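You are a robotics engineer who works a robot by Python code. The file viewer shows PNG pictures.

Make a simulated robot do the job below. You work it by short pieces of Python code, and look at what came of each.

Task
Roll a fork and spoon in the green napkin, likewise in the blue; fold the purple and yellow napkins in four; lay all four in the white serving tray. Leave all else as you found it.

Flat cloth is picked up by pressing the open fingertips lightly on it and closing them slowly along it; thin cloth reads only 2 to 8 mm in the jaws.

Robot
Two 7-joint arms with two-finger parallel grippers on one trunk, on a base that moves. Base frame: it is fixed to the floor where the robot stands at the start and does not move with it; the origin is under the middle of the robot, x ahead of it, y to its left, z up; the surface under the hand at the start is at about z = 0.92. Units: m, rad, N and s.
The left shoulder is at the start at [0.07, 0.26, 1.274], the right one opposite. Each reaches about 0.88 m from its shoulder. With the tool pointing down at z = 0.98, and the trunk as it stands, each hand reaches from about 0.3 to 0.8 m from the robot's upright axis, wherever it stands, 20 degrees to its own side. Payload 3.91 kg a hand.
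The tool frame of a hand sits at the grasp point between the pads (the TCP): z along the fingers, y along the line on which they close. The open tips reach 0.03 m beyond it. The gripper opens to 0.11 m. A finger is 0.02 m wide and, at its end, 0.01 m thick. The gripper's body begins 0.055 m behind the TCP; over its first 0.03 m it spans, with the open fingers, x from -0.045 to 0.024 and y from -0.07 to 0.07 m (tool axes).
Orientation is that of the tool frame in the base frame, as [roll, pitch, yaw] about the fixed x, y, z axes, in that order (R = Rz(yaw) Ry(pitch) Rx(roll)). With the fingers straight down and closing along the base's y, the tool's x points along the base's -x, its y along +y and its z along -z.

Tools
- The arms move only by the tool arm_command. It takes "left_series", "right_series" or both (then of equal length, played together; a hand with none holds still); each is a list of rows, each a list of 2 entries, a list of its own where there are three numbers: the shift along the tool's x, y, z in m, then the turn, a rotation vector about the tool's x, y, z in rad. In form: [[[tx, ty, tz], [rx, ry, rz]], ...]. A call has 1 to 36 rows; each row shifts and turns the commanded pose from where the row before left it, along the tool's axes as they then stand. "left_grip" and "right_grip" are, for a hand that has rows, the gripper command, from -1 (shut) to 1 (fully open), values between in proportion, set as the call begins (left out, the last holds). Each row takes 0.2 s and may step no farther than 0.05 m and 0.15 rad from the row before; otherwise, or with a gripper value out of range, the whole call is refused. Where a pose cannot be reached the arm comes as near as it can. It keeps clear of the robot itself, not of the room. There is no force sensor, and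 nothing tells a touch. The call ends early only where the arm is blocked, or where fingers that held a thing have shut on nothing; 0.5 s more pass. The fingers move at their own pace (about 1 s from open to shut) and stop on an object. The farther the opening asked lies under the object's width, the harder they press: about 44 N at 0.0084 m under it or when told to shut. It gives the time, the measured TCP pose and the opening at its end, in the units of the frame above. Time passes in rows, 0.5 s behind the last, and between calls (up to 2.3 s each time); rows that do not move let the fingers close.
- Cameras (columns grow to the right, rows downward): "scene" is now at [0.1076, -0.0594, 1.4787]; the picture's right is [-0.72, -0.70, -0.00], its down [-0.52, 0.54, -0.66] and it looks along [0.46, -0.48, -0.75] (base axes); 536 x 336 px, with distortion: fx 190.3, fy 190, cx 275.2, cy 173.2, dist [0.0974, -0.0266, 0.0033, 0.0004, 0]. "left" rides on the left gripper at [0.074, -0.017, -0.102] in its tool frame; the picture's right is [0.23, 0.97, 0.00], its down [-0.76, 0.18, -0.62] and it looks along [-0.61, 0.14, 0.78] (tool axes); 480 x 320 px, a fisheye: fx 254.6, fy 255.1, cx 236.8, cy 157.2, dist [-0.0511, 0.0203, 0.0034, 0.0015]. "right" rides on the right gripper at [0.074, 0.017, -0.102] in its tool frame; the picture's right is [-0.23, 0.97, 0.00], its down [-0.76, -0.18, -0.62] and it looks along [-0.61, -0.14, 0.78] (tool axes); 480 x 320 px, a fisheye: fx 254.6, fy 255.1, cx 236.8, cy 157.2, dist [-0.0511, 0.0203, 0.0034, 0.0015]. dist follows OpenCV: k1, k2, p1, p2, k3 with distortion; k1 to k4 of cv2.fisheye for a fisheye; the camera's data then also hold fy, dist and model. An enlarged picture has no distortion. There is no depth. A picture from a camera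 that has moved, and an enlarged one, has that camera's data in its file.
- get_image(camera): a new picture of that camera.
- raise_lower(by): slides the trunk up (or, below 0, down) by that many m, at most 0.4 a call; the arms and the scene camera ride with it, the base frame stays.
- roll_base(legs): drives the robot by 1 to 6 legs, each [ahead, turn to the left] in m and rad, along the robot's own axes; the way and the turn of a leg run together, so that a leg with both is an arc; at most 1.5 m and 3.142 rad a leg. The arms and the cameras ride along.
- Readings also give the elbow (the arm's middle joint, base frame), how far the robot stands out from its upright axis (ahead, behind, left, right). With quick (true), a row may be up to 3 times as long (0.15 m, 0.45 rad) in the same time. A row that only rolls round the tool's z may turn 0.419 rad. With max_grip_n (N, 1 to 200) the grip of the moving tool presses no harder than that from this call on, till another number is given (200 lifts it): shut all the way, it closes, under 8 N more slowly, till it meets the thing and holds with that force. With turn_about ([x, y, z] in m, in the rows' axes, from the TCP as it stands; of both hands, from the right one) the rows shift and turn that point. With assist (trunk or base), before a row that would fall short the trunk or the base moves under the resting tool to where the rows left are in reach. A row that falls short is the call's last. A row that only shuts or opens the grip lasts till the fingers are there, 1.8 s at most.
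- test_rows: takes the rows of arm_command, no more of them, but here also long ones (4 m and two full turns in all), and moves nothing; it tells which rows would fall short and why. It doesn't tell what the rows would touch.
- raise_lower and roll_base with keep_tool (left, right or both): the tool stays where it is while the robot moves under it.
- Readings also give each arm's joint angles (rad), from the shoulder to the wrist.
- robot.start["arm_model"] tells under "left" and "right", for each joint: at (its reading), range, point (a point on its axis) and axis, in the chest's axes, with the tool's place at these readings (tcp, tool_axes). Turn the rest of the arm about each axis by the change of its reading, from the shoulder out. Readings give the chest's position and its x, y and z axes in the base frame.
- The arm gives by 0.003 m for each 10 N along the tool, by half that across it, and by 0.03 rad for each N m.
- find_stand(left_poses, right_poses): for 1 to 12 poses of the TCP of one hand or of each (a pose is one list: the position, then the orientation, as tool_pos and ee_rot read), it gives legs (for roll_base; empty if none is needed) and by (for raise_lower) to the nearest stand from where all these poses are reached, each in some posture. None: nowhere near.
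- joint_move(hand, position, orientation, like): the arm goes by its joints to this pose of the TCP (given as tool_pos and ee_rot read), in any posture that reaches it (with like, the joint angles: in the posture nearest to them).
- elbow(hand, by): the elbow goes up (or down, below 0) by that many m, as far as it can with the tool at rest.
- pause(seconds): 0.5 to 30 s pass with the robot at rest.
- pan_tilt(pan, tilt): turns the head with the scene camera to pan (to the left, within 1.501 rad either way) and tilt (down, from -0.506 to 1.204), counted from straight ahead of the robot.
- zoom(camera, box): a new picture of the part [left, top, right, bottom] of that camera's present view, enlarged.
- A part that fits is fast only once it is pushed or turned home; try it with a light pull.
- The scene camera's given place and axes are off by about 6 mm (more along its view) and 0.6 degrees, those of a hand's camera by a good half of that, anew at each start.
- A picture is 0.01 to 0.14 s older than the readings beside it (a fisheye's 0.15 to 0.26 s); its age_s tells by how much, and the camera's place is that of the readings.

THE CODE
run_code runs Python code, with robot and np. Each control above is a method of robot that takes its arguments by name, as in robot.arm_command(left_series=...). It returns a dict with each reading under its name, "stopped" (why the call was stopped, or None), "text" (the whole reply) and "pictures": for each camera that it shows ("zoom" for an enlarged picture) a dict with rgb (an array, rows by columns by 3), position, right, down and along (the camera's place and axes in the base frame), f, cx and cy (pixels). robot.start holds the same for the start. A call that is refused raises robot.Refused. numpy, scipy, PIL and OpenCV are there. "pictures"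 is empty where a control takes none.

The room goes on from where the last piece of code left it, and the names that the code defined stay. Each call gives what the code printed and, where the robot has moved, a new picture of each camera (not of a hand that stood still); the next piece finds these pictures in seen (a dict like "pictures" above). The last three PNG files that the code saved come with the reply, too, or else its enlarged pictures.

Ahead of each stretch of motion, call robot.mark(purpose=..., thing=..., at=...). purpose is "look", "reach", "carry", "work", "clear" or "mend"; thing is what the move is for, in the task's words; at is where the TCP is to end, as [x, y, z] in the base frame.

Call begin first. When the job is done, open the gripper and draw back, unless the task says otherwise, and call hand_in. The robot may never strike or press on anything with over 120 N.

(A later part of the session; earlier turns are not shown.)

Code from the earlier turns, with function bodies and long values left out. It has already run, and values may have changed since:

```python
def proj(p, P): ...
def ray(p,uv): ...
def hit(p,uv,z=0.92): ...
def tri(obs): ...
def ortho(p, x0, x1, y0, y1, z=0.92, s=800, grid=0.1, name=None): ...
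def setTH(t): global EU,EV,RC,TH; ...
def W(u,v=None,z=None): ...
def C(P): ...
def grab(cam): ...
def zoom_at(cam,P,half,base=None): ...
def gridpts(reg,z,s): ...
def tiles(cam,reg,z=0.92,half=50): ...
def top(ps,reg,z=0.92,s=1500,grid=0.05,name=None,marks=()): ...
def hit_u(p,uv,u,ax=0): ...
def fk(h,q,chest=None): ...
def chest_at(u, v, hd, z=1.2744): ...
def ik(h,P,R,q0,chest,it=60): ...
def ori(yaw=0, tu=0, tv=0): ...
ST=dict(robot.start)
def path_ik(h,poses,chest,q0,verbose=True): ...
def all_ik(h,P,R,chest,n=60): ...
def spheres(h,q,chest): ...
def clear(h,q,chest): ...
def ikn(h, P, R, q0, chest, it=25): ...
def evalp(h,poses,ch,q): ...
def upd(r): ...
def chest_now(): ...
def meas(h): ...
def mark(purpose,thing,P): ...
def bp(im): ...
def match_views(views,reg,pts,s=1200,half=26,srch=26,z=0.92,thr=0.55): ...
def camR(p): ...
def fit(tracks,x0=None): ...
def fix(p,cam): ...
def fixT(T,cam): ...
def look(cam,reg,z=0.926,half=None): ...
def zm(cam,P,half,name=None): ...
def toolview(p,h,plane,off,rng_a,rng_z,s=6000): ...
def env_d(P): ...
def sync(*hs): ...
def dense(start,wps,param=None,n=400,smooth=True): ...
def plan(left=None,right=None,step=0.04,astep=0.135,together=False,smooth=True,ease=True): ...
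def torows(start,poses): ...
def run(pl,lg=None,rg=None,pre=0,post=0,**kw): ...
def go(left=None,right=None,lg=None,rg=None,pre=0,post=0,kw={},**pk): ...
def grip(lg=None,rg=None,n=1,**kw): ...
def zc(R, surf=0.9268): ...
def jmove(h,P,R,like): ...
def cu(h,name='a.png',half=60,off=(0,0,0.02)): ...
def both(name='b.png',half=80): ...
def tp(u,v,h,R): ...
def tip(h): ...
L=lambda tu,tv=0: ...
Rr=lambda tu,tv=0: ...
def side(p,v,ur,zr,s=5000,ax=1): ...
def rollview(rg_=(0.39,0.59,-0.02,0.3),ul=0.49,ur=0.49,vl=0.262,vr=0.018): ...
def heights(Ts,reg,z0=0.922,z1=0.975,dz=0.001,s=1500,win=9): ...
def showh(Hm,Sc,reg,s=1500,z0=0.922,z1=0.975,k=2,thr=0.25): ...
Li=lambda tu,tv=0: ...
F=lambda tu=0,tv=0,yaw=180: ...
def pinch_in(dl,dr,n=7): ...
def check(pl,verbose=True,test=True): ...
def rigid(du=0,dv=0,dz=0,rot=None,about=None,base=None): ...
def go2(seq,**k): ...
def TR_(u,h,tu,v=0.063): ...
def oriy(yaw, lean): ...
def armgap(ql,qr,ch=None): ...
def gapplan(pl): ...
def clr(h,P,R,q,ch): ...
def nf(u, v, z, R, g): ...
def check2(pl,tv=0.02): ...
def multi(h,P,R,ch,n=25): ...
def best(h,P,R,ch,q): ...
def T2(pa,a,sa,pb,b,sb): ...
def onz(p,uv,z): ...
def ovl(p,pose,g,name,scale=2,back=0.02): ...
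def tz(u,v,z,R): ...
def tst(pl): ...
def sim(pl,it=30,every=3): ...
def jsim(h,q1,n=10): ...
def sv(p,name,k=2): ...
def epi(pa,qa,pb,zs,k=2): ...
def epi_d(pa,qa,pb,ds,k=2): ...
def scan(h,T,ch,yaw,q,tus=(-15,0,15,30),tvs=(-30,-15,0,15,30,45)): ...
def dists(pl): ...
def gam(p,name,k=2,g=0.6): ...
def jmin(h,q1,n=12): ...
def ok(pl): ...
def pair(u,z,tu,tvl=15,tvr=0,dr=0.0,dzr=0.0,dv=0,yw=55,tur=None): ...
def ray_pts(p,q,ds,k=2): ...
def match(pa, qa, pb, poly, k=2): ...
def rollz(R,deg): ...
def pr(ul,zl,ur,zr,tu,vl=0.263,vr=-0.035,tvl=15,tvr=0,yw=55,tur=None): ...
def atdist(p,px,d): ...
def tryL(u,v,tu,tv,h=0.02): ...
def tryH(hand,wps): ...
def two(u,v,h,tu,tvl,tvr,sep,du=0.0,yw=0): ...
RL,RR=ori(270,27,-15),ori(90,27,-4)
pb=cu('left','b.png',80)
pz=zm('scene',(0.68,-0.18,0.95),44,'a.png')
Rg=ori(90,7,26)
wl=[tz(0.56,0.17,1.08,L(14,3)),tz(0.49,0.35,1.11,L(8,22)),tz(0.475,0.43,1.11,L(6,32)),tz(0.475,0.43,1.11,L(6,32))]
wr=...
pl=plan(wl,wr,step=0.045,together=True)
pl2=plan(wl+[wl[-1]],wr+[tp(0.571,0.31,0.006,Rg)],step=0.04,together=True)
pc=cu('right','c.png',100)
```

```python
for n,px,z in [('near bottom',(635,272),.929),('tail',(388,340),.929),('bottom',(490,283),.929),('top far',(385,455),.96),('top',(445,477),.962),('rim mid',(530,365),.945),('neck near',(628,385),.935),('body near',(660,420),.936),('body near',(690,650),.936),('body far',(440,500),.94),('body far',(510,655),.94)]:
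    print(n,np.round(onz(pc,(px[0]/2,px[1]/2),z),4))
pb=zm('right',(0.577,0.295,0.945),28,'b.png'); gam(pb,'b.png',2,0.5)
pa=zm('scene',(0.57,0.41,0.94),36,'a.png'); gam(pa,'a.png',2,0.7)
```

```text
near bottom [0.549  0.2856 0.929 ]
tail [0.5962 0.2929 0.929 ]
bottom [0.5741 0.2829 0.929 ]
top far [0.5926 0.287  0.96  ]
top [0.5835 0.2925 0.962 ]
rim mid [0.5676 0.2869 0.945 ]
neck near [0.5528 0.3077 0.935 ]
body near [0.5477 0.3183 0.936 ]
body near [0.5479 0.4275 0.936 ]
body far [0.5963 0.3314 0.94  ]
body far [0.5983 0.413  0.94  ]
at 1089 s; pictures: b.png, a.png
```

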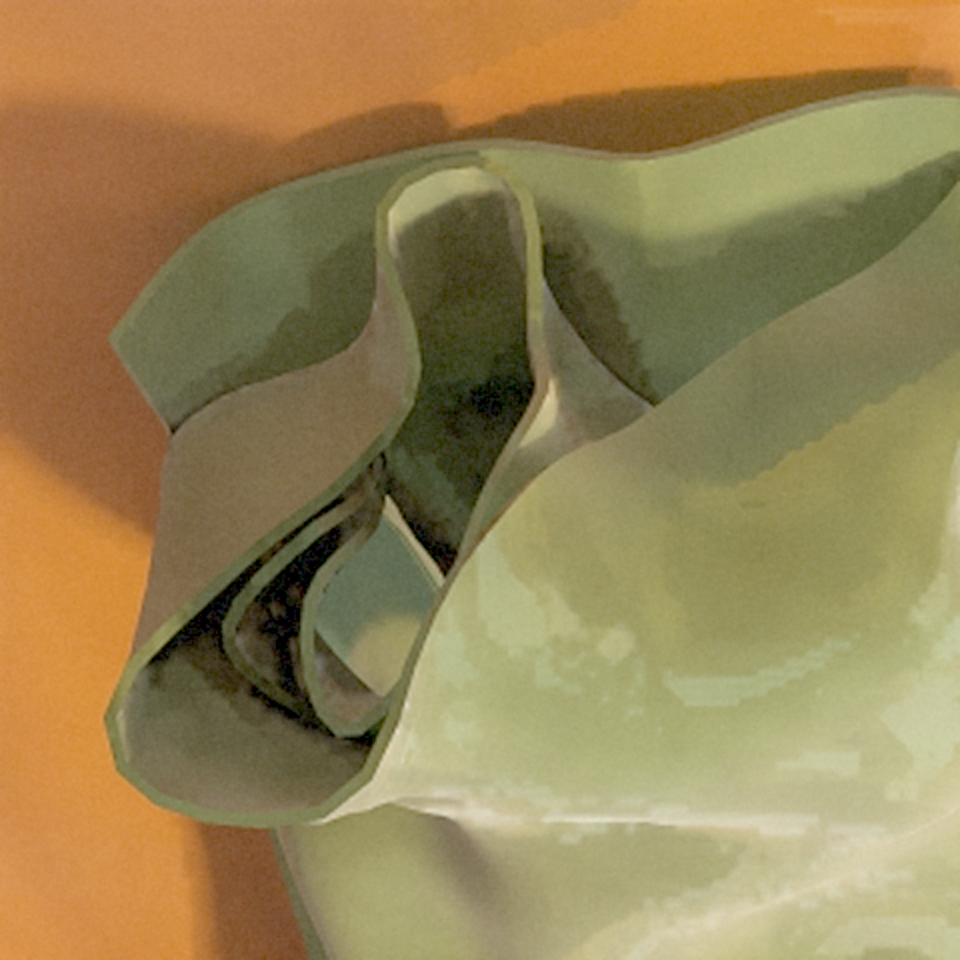

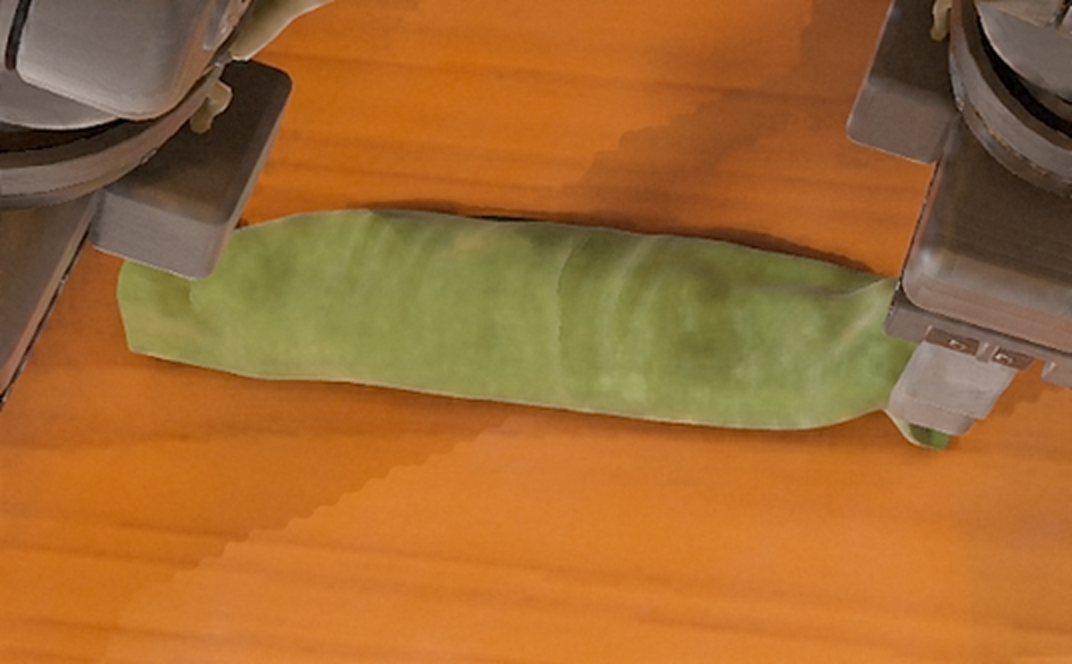

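```python
Rg=ori(91,4,26)
wr=[tp(0.573,0.293,0.024,Rg),tp(0.573,0.302,0.0068,Rg)]
pl=plan(None,wr,step=0.016); print(ok(pl)); check2(pl); gapplan(pl)
run(pl)
print(tip('right'))
pc=cu('right','c.png',80); gam(pc,'c.png',2,0.7)
```

```text
(True, 'every row is in reach')
right 5 rows; err 0.000 margin 0.10 clear L/R/TV/back [0.252 0.628 0.064 0.28 ] [4 0 2 3] q [ 1.2  -0.3  -1.85  0.83 -0.76 -0.09  1.24] elb [ 0.49 -0.03  1.28]
arm gap min 0.089 at row 0, end 0.090
right t1090.7 at [0.5728 0.2903 0.9558] dev mm [ 1.4 -1.2  0.3] rot [-0.004 -0.002 -0.001] w 0.0681 elb [ 0.49 -0.03  1.29] cl [0.252 0.628 0.07 ]
[0.57446596 0.30071801 0.93424762]
at 1091 s; pictures: scene, right, c.png
```

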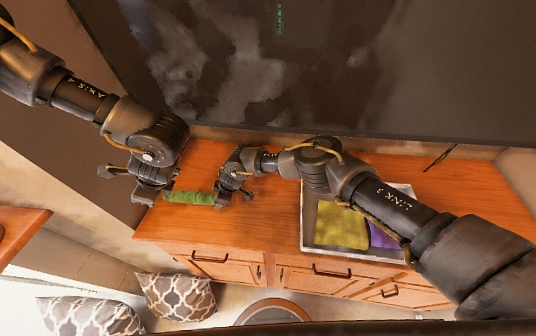

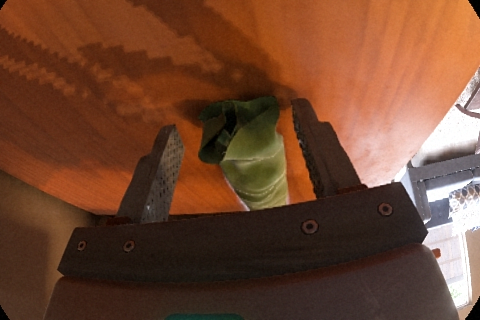

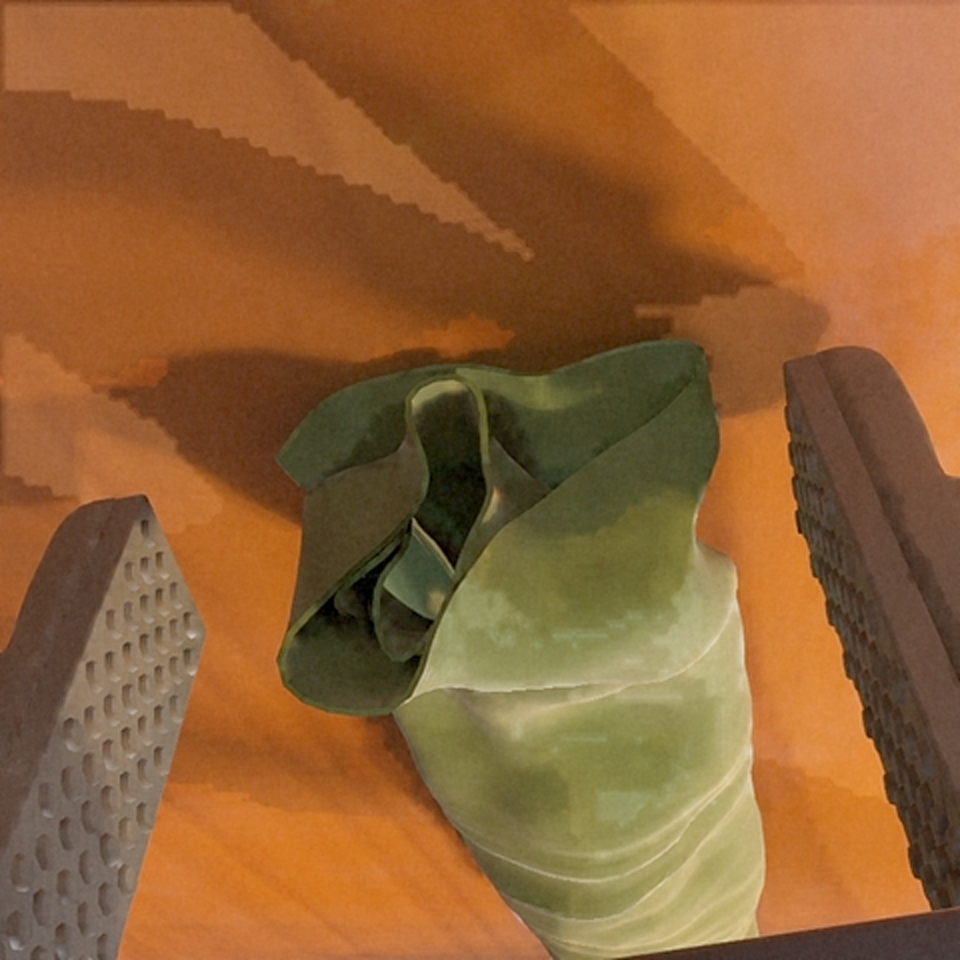

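```python
go(None,[tp(0.573,0.3035,0.0052,Rg)],step=0.01)
grip(None,0.0,1,max_grip_n=7)
print(ST['right_width'],tip('right'))
pc=cu('right','c.png',70); gam(pc,'c.png',2,0.7)
pa=zm('scene',(0.57,0.40,0.94),38,'a.png'); gam(pa,'a.png',2,0.7)
```

```text
right t1091.3 at [0.573  0.2918 0.9543] dev mm [ 1.6 -1.2  0.4] rot [-0.004 -0.002  0.001] w 0.0681 elb [ 0.49 -0.03  1.29] cl [0.252 0.629 0.071]
right t1095.9 at [0.5729 0.2915 0.9544] dev mm [ 1.5 -1.4  0.5] rot [-0.005 -0.002 -0.001] w 0.0037 elb [ 0.49 -0.03  1.29] cl [0.251 0.628 0.071]
0.0037 [0.57456528 0.30194559 0.93283728]
at 1096 s; pictures: scene, right, c.png, a.png
```

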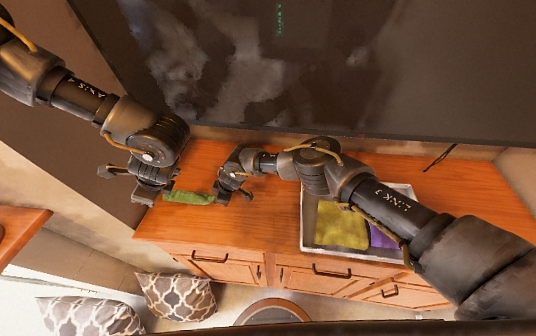

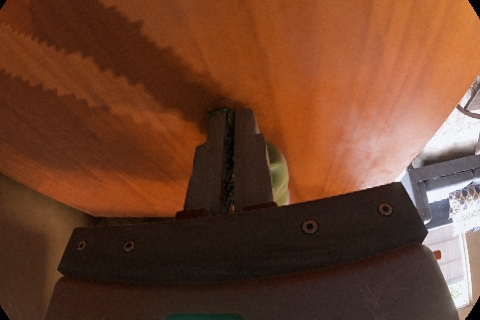

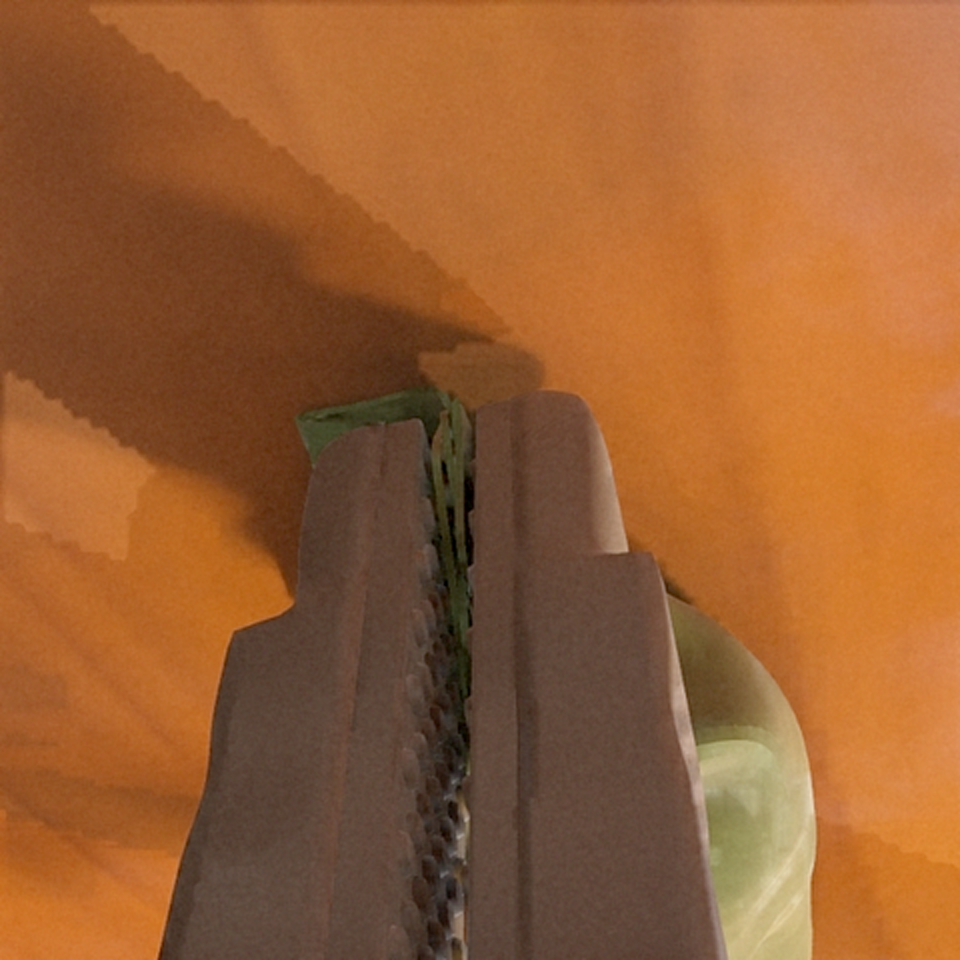

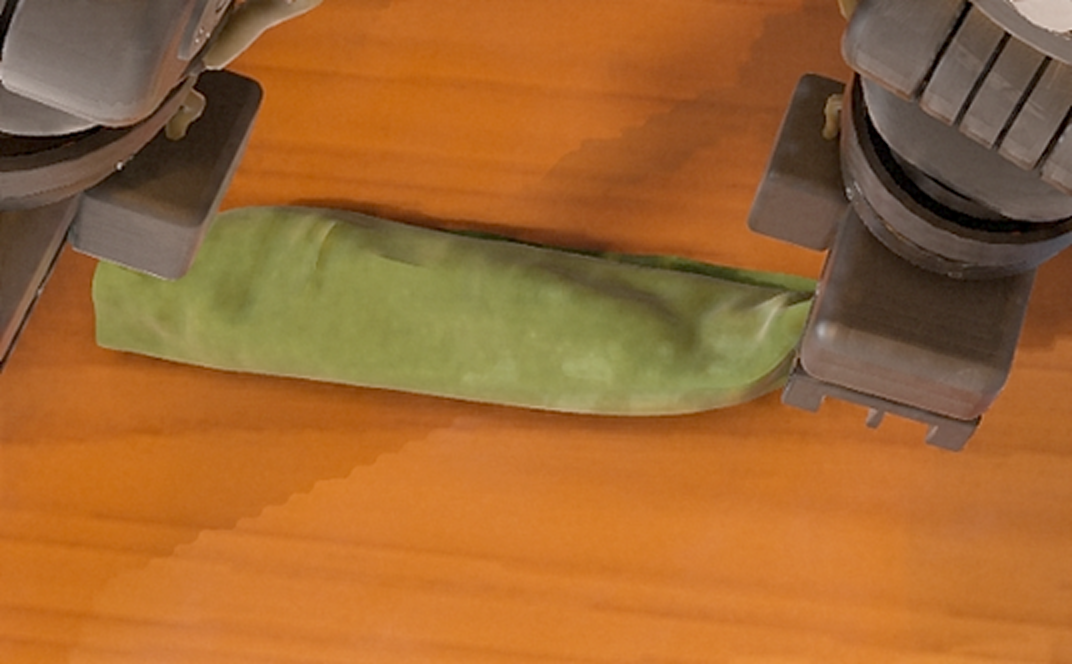

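```python
grip(None,0.0,1,max_grip_n=30)
Rg2=ori(90,7,19); Rl=ori(270,8,3)
wr=[tp(0.573,0.26,0.0085,Rg),tp(0.571,0.18,0.009,ori(91,5,24)),tp(0.569,0.09,0.009,ori(90,6,21)),tp(0.568,0.032,0.008,Rg2)]
wl=[tz(0.48,0.425,1.108,L(6,31)),tz(0.51,0.37,1.09,L(7,23)),tz(0.55,0.29,1.045,ori(270,8,10)),tp(0.568,0.245,0.062,Rl)]
pl=plan(wl,wr,step=0.022,together=True); print(ok(pl)); check2(pl); gapplan(pl)
mark('carry','green napkin roll',(0.565,0.024,0.958))
run(pl,lg=0.064)
print(ST['right_width'])
pl_=cu('left','b.png',90); gam(pl_,'b.png',2,0.7)
pz=zm('scene',(0.57,0.14,0.94),44,'a.png'); gam(pz,'a.png',2,0.7)
```

```text
right t1096.2 at [0.5729 0.2915 0.9545] dev mm [ 1.5 -1.5  0.6] rot [-0.005 -0.002 -0.001] w 0.0037 elb [ 0.49 -0.03  1.29] cl [0.251 0.628 0.071]
(True, 'every row is in reach')
left 15 rows; err 0.000 margin 0.13 clear L/R/TV/back [0.04  1.046 0.082 0.292] [ 0 14 14 14] q [ 1.58  0.25 -2.13  1.71 -1.03 -0.21  1.28] elb [0.46 0.42 1.4 ]
right 15 rows; err 0.000 margin 0.12 clear L/R/TV/back [0.261 0.505 0.058 0.28 ] [ 0 14  7  1] q [ 1.24  0.39 -1.83  1.72 -0.85 -0.42  1.31] elb [ 0.54 -0.29  1.29]
arm gap min 0.095 at row 0, end 0.154
left t1099.6 at [0.5646 0.2454 1.0129] dev mm [-0.1  1.7 -0. ] rot [-0.001 -0.004  0.007] w 0.0643 elb [0.46 0.42 1.4 ] cl [0.06  1.048 0.083]
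right t1099.6 at [0.5675 0.0222 0.9592] dev mm [ 2.4 -2.   1.5] rot [-0.008 -0.003  0.002] w 0.0037 elb [ 0.55 -0.27  1.32] cl [0.511 0.52  0.048]
0.0037
at 1100 s; pictures: scene, right, left, b.png, a.png
```

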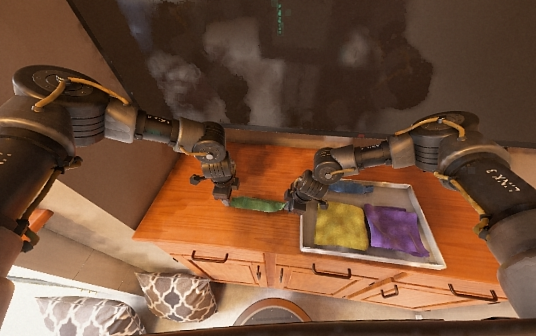

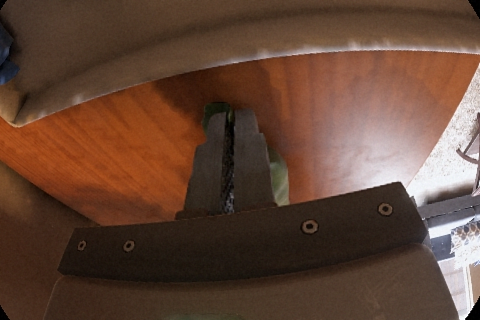

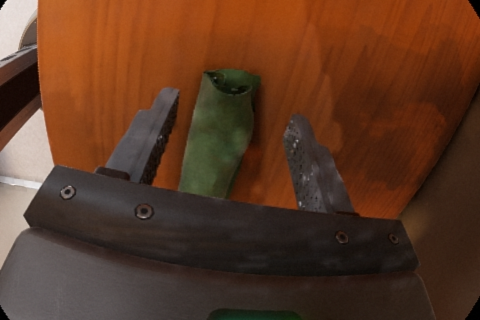

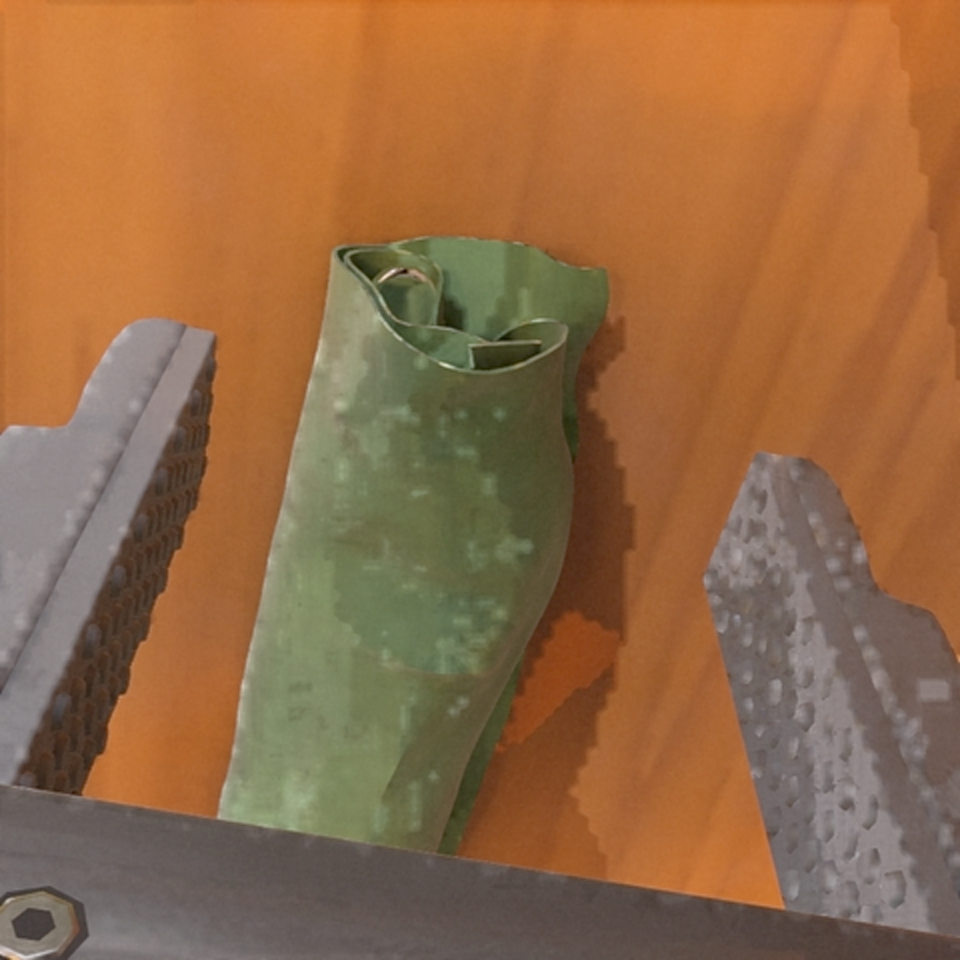

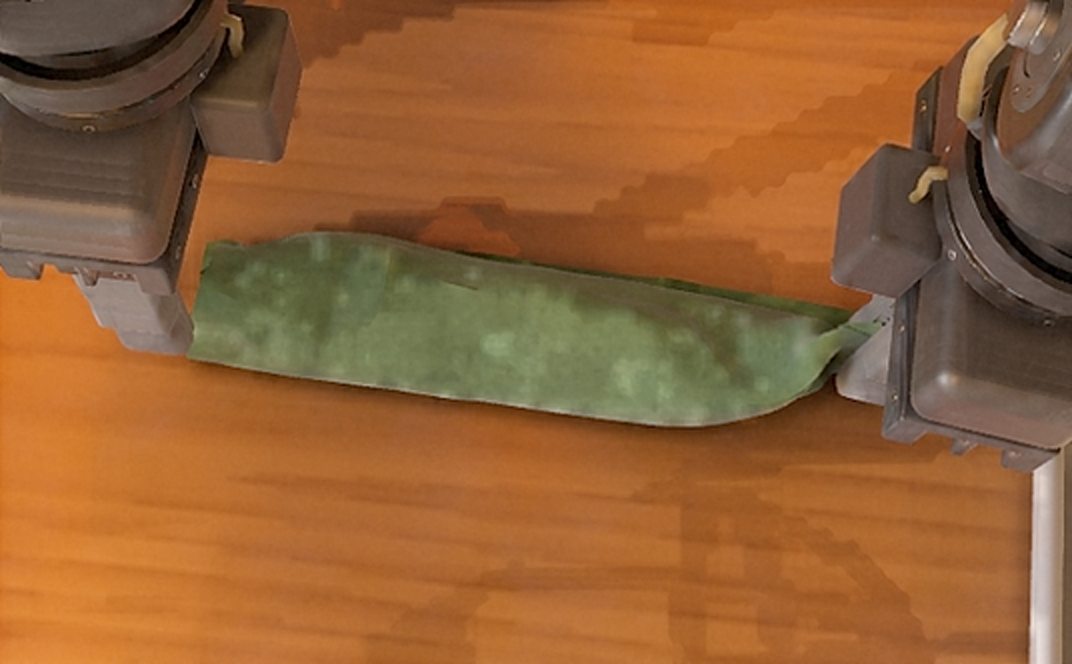

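```python
for n,px,z in [('tail',(607,270),.928),('bottom',(450,238),.928),('near bottom',(335,250),.934),('metal',(402,270),.934),('rim top',(480,372),.953),('rim far',(567,328),.948),('near',(280,520),.936),('far',(572,480),.94),('far',(520,660),.94)]:
    print(n,np.round(onz(pl_,(px[0]/2,px[1]/2),z),4))
for n,px,z in [('near bottom',(187,357),.934),('top far',(208,243),.95),('near',(400,393),.935),('near',(680,427),.935),('far',(340,232),.95)]:
    print(n,np.round(onz(pz,(px[0]/2,px[1]/2),z),4))
pb=zm('left',(0.563,0.248,0.94),28,'b.png'); gam(pb,'b.png',2,0.6)
```

```text
tail [0.5974 0.2575 0.928 ]
bottom [0.5706 0.2576 0.928 ]
near bottom [0.5525 0.2543 0.934 ]
metal [0.5631 0.2532 0.934 ]
rim top [0.5745 0.2465 0.953 ]
rim far [0.5872 0.2537 0.948 ]
near [0.5503 0.2071 0.936 ]
far [0.5981 0.2247 0.94  ]
far [0.5989 0.1854 0.94  ]
near bottom [0.5496 0.2511 0.934 ]
top far [0.5834 0.2499 0.95  ]
near [0.5444 0.1794 0.935 ]
near [0.5429 0.0882 0.935 ]
far [0.5926 0.2077 0.95  ]
at 1100 s; pictures: b.png
```

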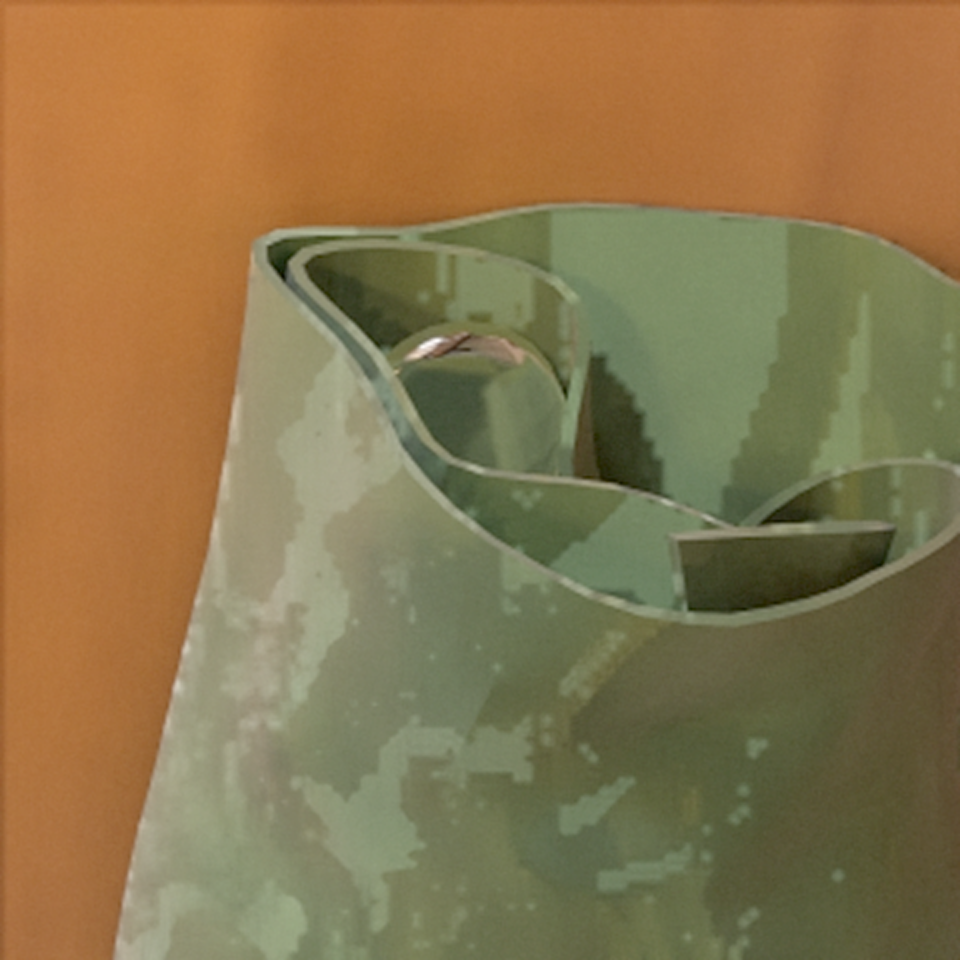

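```python
Rl=ori(269,3,1)
mark('reach','green napkin roll',(0.572,0.242,0.955))
wl=[tp(0.572,0.244,0.03,ori(269,5,2)),tp(0.574,0.2415,0.004,Rl)]
pl=plan(wl,None,step=0.018); print(ok(pl)); check2(pl); gapplan(pl)
run(pl)
print(tip('left'))
pl_=cu('left','b.png',80); gam(pl_,'b.png',2,0.7)
```

```text
(True, 'every row is in reach')
left 5 rows; err 0.000 margin 0.43 clear L/R/TV/back [0.061 1.047 0.057 0.277] [0 0 4 4] q [ 1.43  0.23 -2.09  1.47 -1.   -0.14  1.08] elb [0.46 0.41 1.35]
arm gap min 0.149 at row 4, end 0.149
left t1101.1 at [0.5726 0.2432 0.9545] dev mm [-0.1  2.1 -0.7] rot [-0.006 -0.001  0.001] w 0.0643 elb [0.46 0.4  1.36] cl [0.075 1.053 0.06 ]
[0.57389125 0.24347686 0.93053618]
at 1101 s; pictures: scene, left, b.png
```

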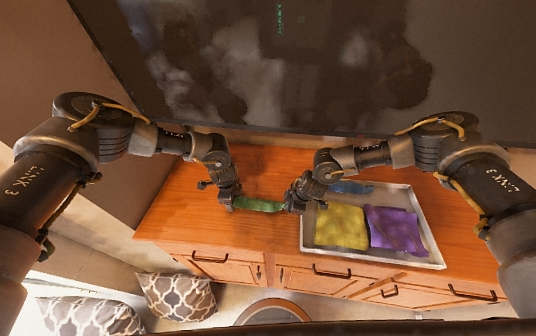

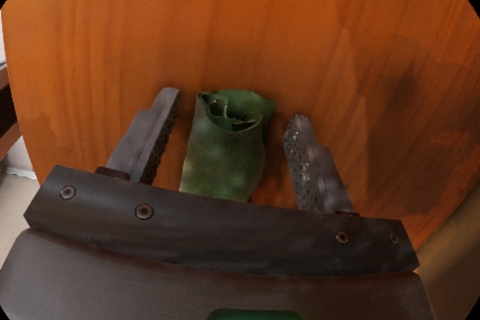

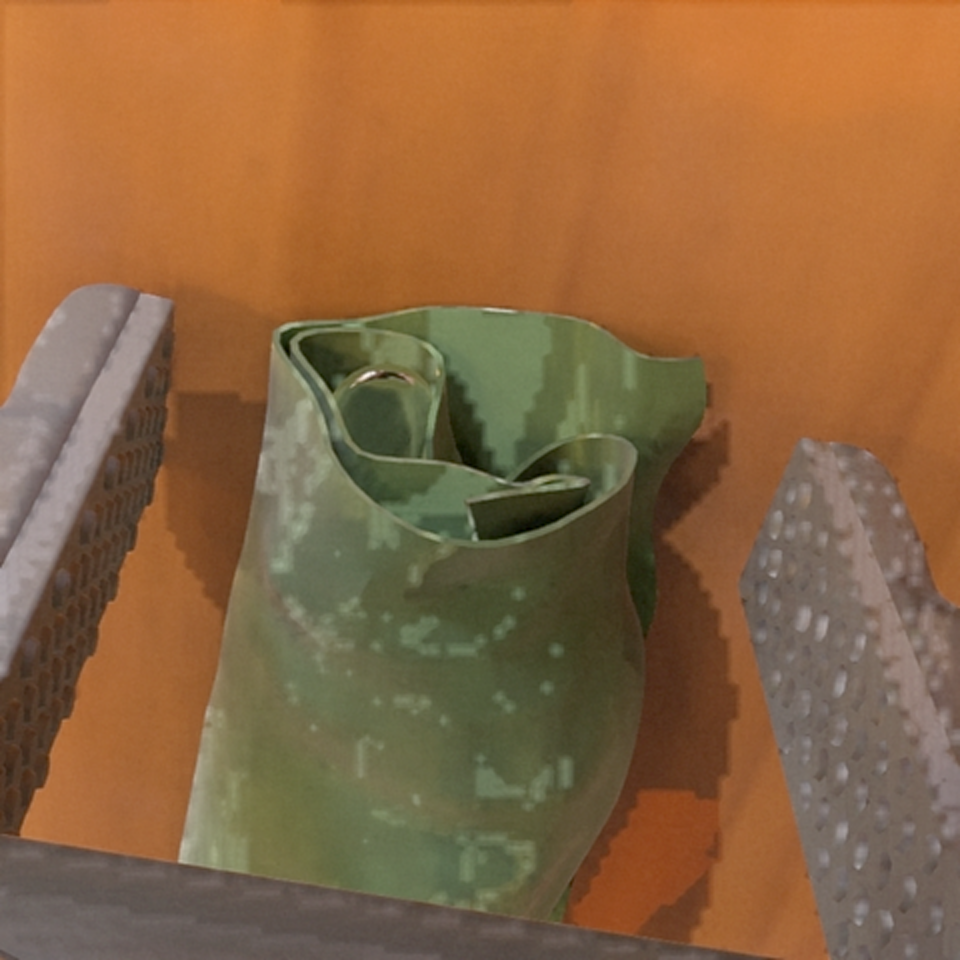

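```python
grip(0.0,None,1,max_grip_n=7)
print(ST['left_width'],tip('left'),tip('right'))
pl_=cu('left','b.png',60); gam(pl_,'b.png',2,0.7)
pz=zm('scene',(0.57,0.14,0.94),44,'a.png'); gam(pz,'a.png',2,0.7)
```

```text
left t1105.3 at [0.5723 0.2424 0.9571] dev mm [-0.4  1.3  1.9] rot [-0.008 -0.001 -0.   ] w 0.0093 elb [0.46 0.4  1.36] cl [0.074 1.053 0.06 ]
0.0093 [0.57358799 0.24263495 0.93313566] [0.56987325 0.03031055 0.93703194]
at 1105 s; pictures: scene, left, b.png, a.png
```

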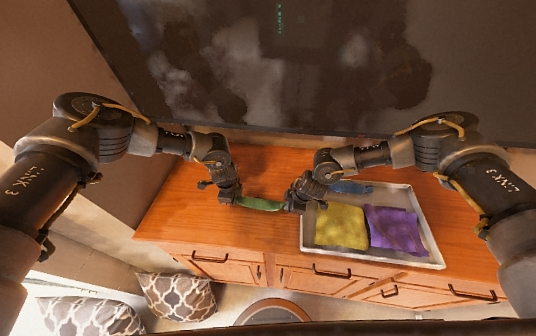

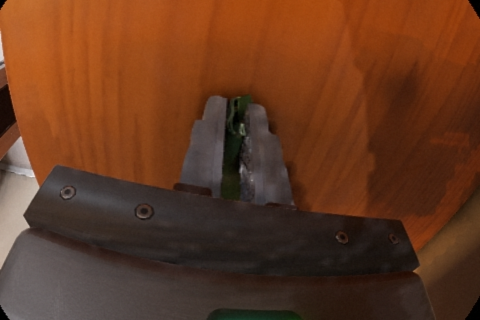

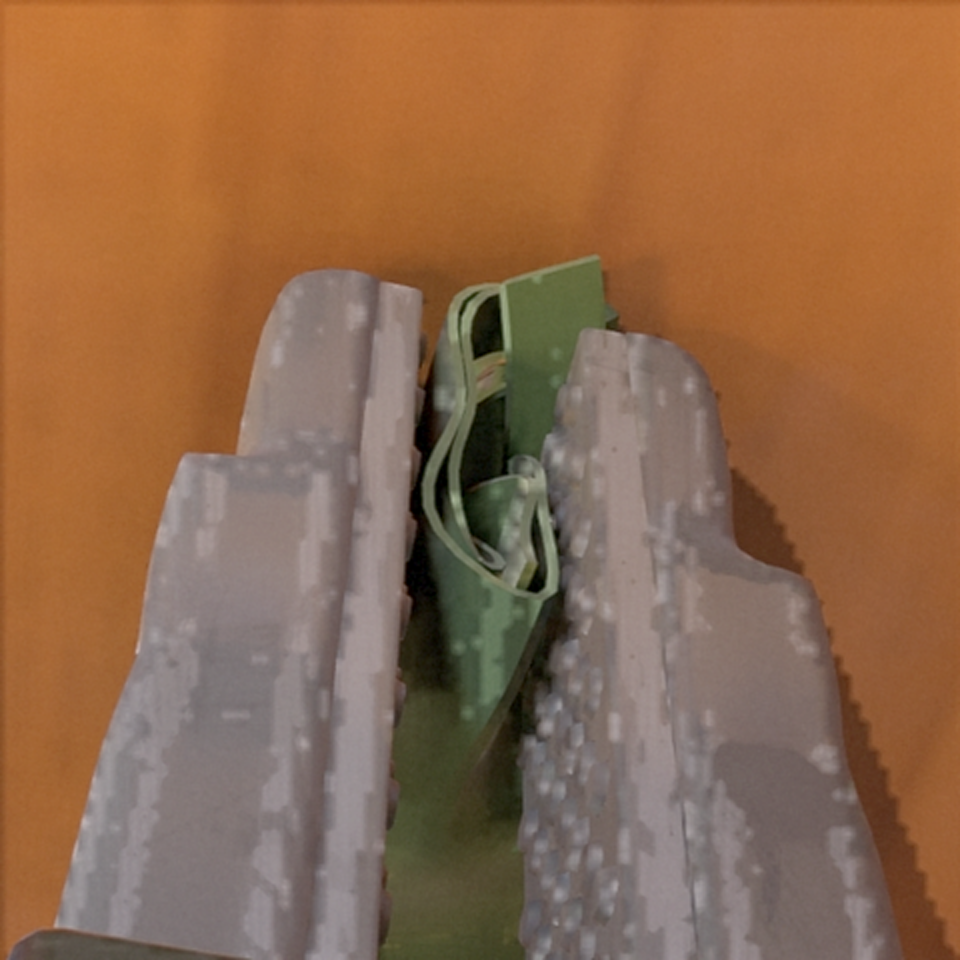

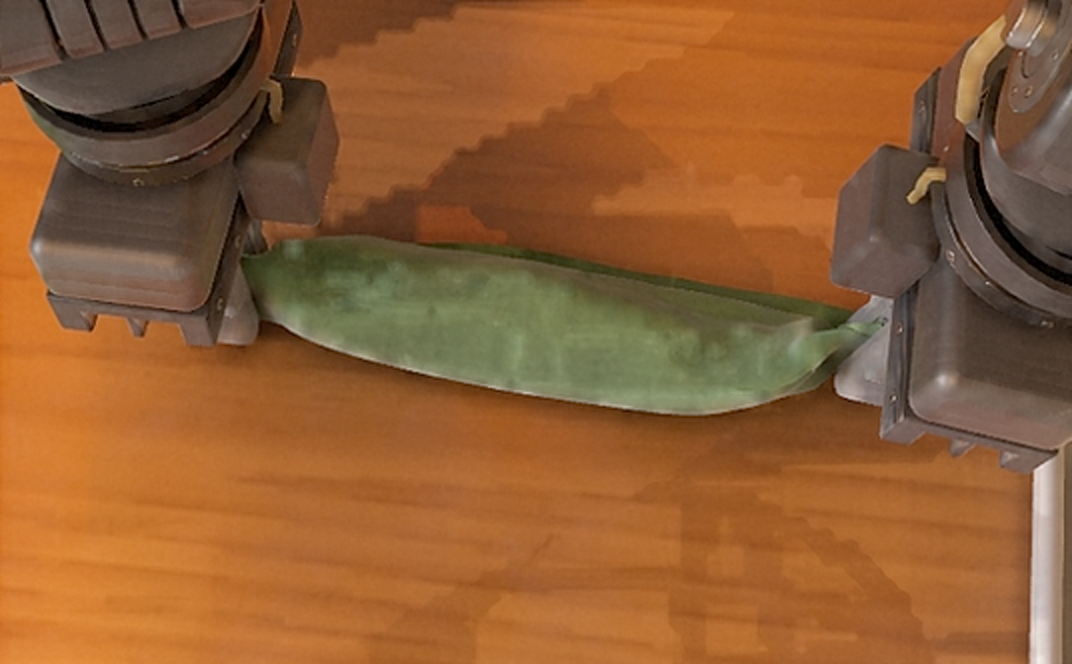

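```python
go([tp(0.574,0.2415,0.0072,Rl)],None,step=0.01)
print(ST['left_width'])
grip(0.0,None,3,max_grip_n=28)
print(ST['left_width'],tip('left'),tip('right'))
pl_=cu('left','b.png',60); gam(pl_,'b.png',2,0.7)
pz=zm('scene',(0.57,0.14,0.94),44,'a.png'); gam(pz,'a.png',2,0.7)
```

```text
left t1105.7 at [0.5724 0.2425 0.9583] dev mm [-0.4  1.4 -0.1] rot [-0.007 -0.    -0.002] w 0.0085 elb [0.46 0.4  1.36] cl [0.073 1.053 0.06 ]
0.0085
left t1106.8 at [0.5721 0.2423 0.9588] dev mm [-0.6  1.3  0.4] rot [-0.004 -0.001  0.002] w 0.0039 elb [0.46 0.4  1.36] cl [0.074 1.052 0.061]
0.0039 [0.57340644 0.2426517  0.93483681] [0.57009665 0.03030094 0.93683194]
at 1107 s; pictures: scene, left, b.png, a.png
```

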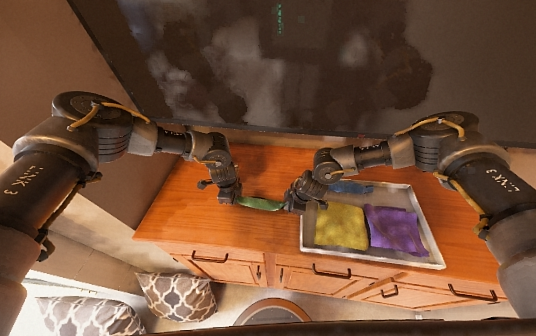

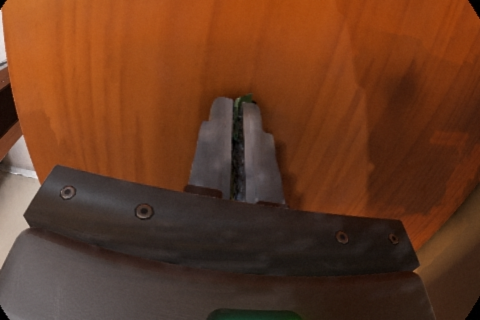

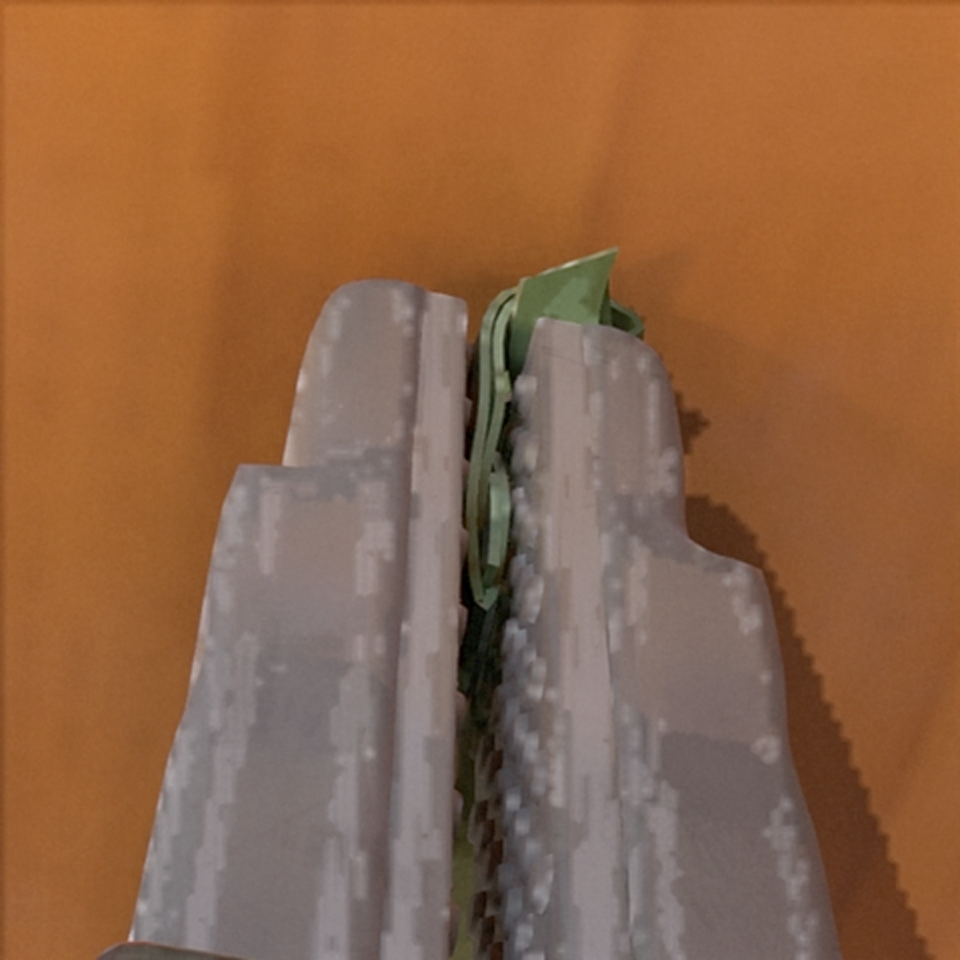

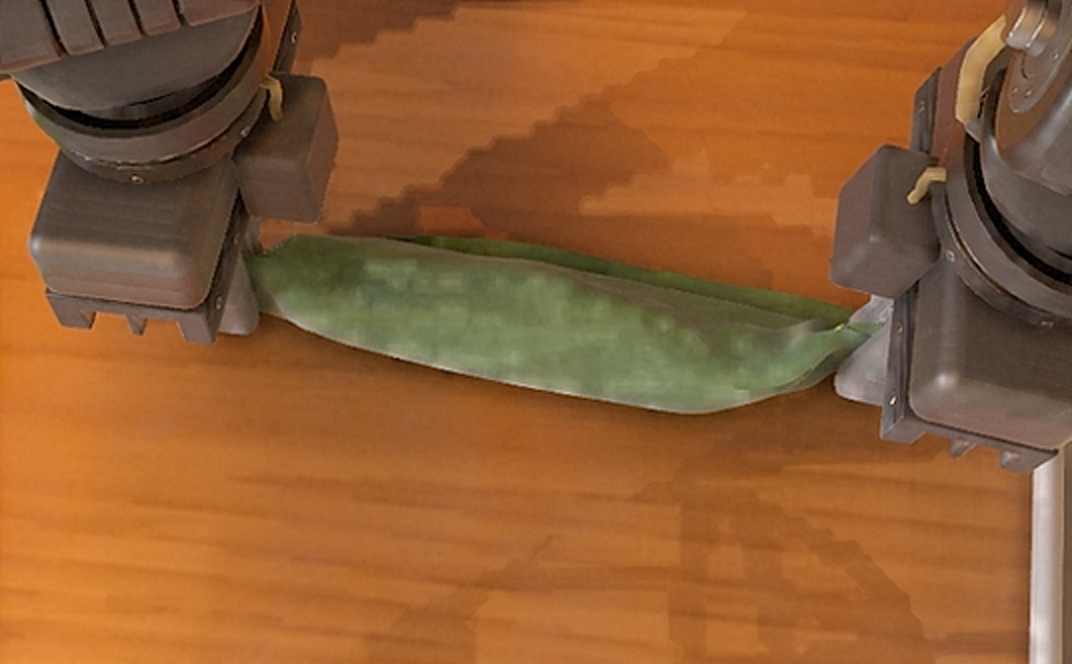

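```python
mark('carry','green napkin roll',(0.635,-0.19,0.968))
go([tp(0.573,0.244,0.027,ori(269,6,0))],[tp(0.569,0.030,0.026,ori(89,8,17))],step=0.008)
print(tip('left'),tip('right'),np.linalg.norm(tip('left')-tip('right')),ST['left_width'],ST['right_width'])
both('b.png',60)
pz=zm('scene',(0.57,0.14,0.95),44,'a.png'); gam(pz,'a.png',2,0.7)
```

```text
left t1107.9 at [0.5704 0.2452 0.9778] dev mm [-0.1  1.2 -0.3] rot [-0.004  0.003 -0.002] w 0.0036 elb [0.46 0.42 1.38] cl [0.058 1.058 0.07 ]
right t1107.9 at [0.5679 0.022  0.9771] dev mm [ 2.2 -1.   1.2] rot [-0.003 -0.001 -0.002] w 0.0037 elb [ 0.55 -0.26  1.34] cl [0.508 0.526 0.045]
[0.57283593 0.24509035 0.95392379] [0.57124267 0.02892983 0.95436012] 0.21616683948519977 0.0036 0.0037
at 1108 s; pictures: scene, right, left, b.png, a.png
```

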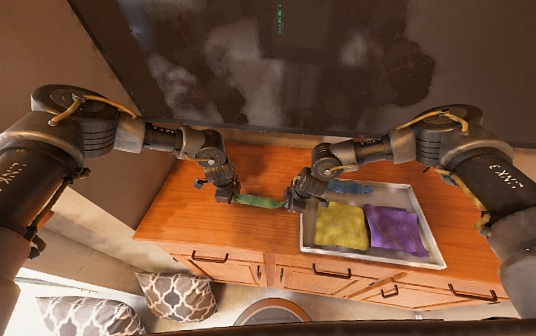

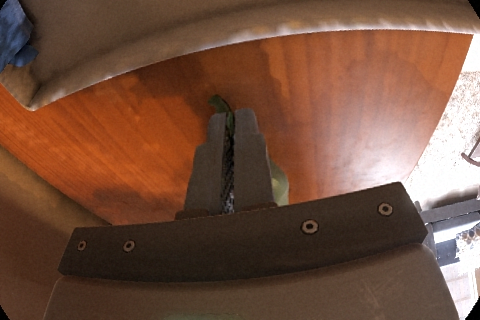

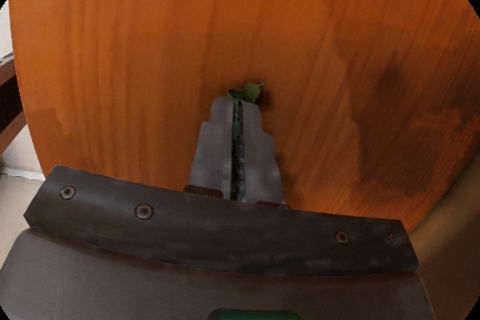

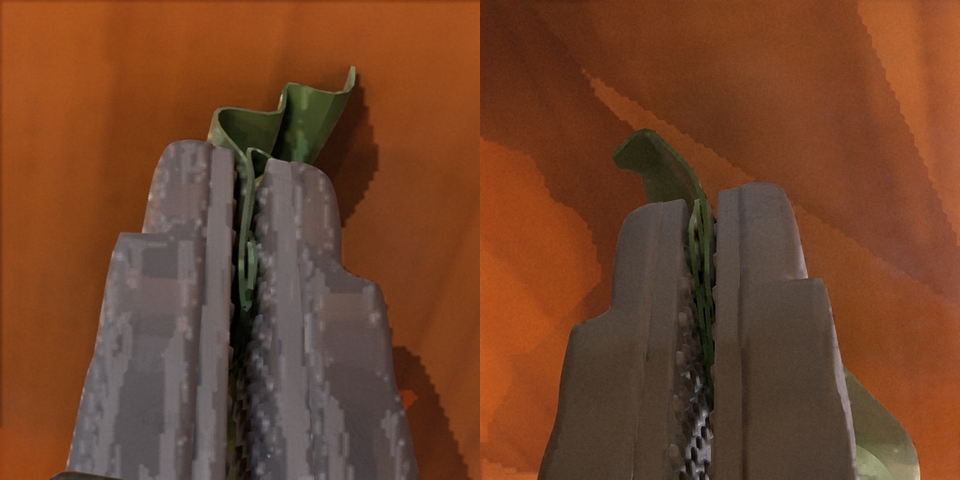

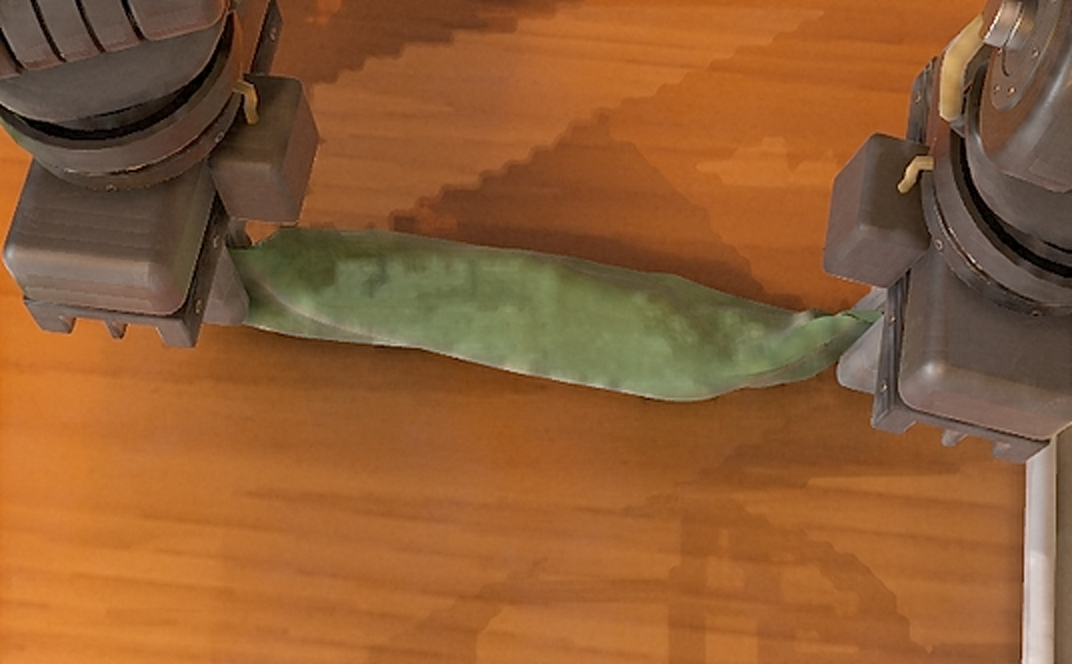

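```python
ws=[two(0.577,0.232,0.07,9,-1,16,0.214,0.003,-1),two(0.60,0.15,0.092,14,-5,12,0.2138,0.003,-0.5),two(0.635,0.04,0.094,20,-11,7,0.2136,0.002),two(0.665,-0.055,0.085,26,-15,2,0.2134,0.004),two(0.671,-0.079,0.068,27,-16,1,0.2132,0.006)]
wend=[two(0.666,-0.08,0.054,26,-16,1,0.2132,0.006),two(0.653,-0.08,0.037,25,-15,2,0.2132,0.004),two(0.645,-0.08,0.023,24,-15,2,0.213,0.004)]
pl=plan([w[0] for w in ws+wend],[w[1] for w in ws+wend],step=0.022,together=True); print(ok(pl)); check2(pl); gapplan(pl)
pl=plan([w[0] for w in ws],[w[1] for w in ws],step=0.022,together=True)
run(pl)
print(tip('left'),tip('right'),ST['left_width'],ST['right_width'])
both('b.png',80)
pz=zm('scene',(0.66,-0.18,0.96),46,'a.png'); gam(pz,'a.png',2,0.7)
```

```text
(True, 'every row is in reach')
left 21 rows; err 0.000 margin 0.11 clear L/R/TV/back [0.049 0.766 0.049 0.22 ] [ 1 19 16 17] q [ 1.19 -0.29 -1.78  0.97 -0.81 -0.47  0.94] elb [0.45 0.21 1.28]
right 21 rows; err 0.000 margin 0.52 clear L/R/TV/back [0.508 0.295 0.042 0.226] [ 0 19  2 17] q [ 1.27  1.02 -1.9   1.83 -0.69 -0.59  0.76] elb [ 0.44 -0.49  1.34]
arm gap min 0.146 at row 17, end 0.146
left t1112.2 at [ 0.663  -0.0713  1.0183] dev mm [-0.2  1.3  2.6] rot [-0.009  0.002 -0.   ] w 0.0036 elb [0.47 0.2  1.35] cl [0.265 0.771 0.051]
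right t1112.2 at [ 0.6587 -0.2941  1.0196] dev mm [ 1.6 -1.5  3. ] rot [-0.008 -0.003  0.001] w 0.0037 elb [ 0.46 -0.49  1.39] cl [0.755 0.304 0.054]
[ 0.67370742 -0.07785008  0.99784644] [ 0.66965882 -0.2938169   0.99825337] 0.0036 0.0037
at 1113 s; pictures: scene, right, left, b.png, a.png
```

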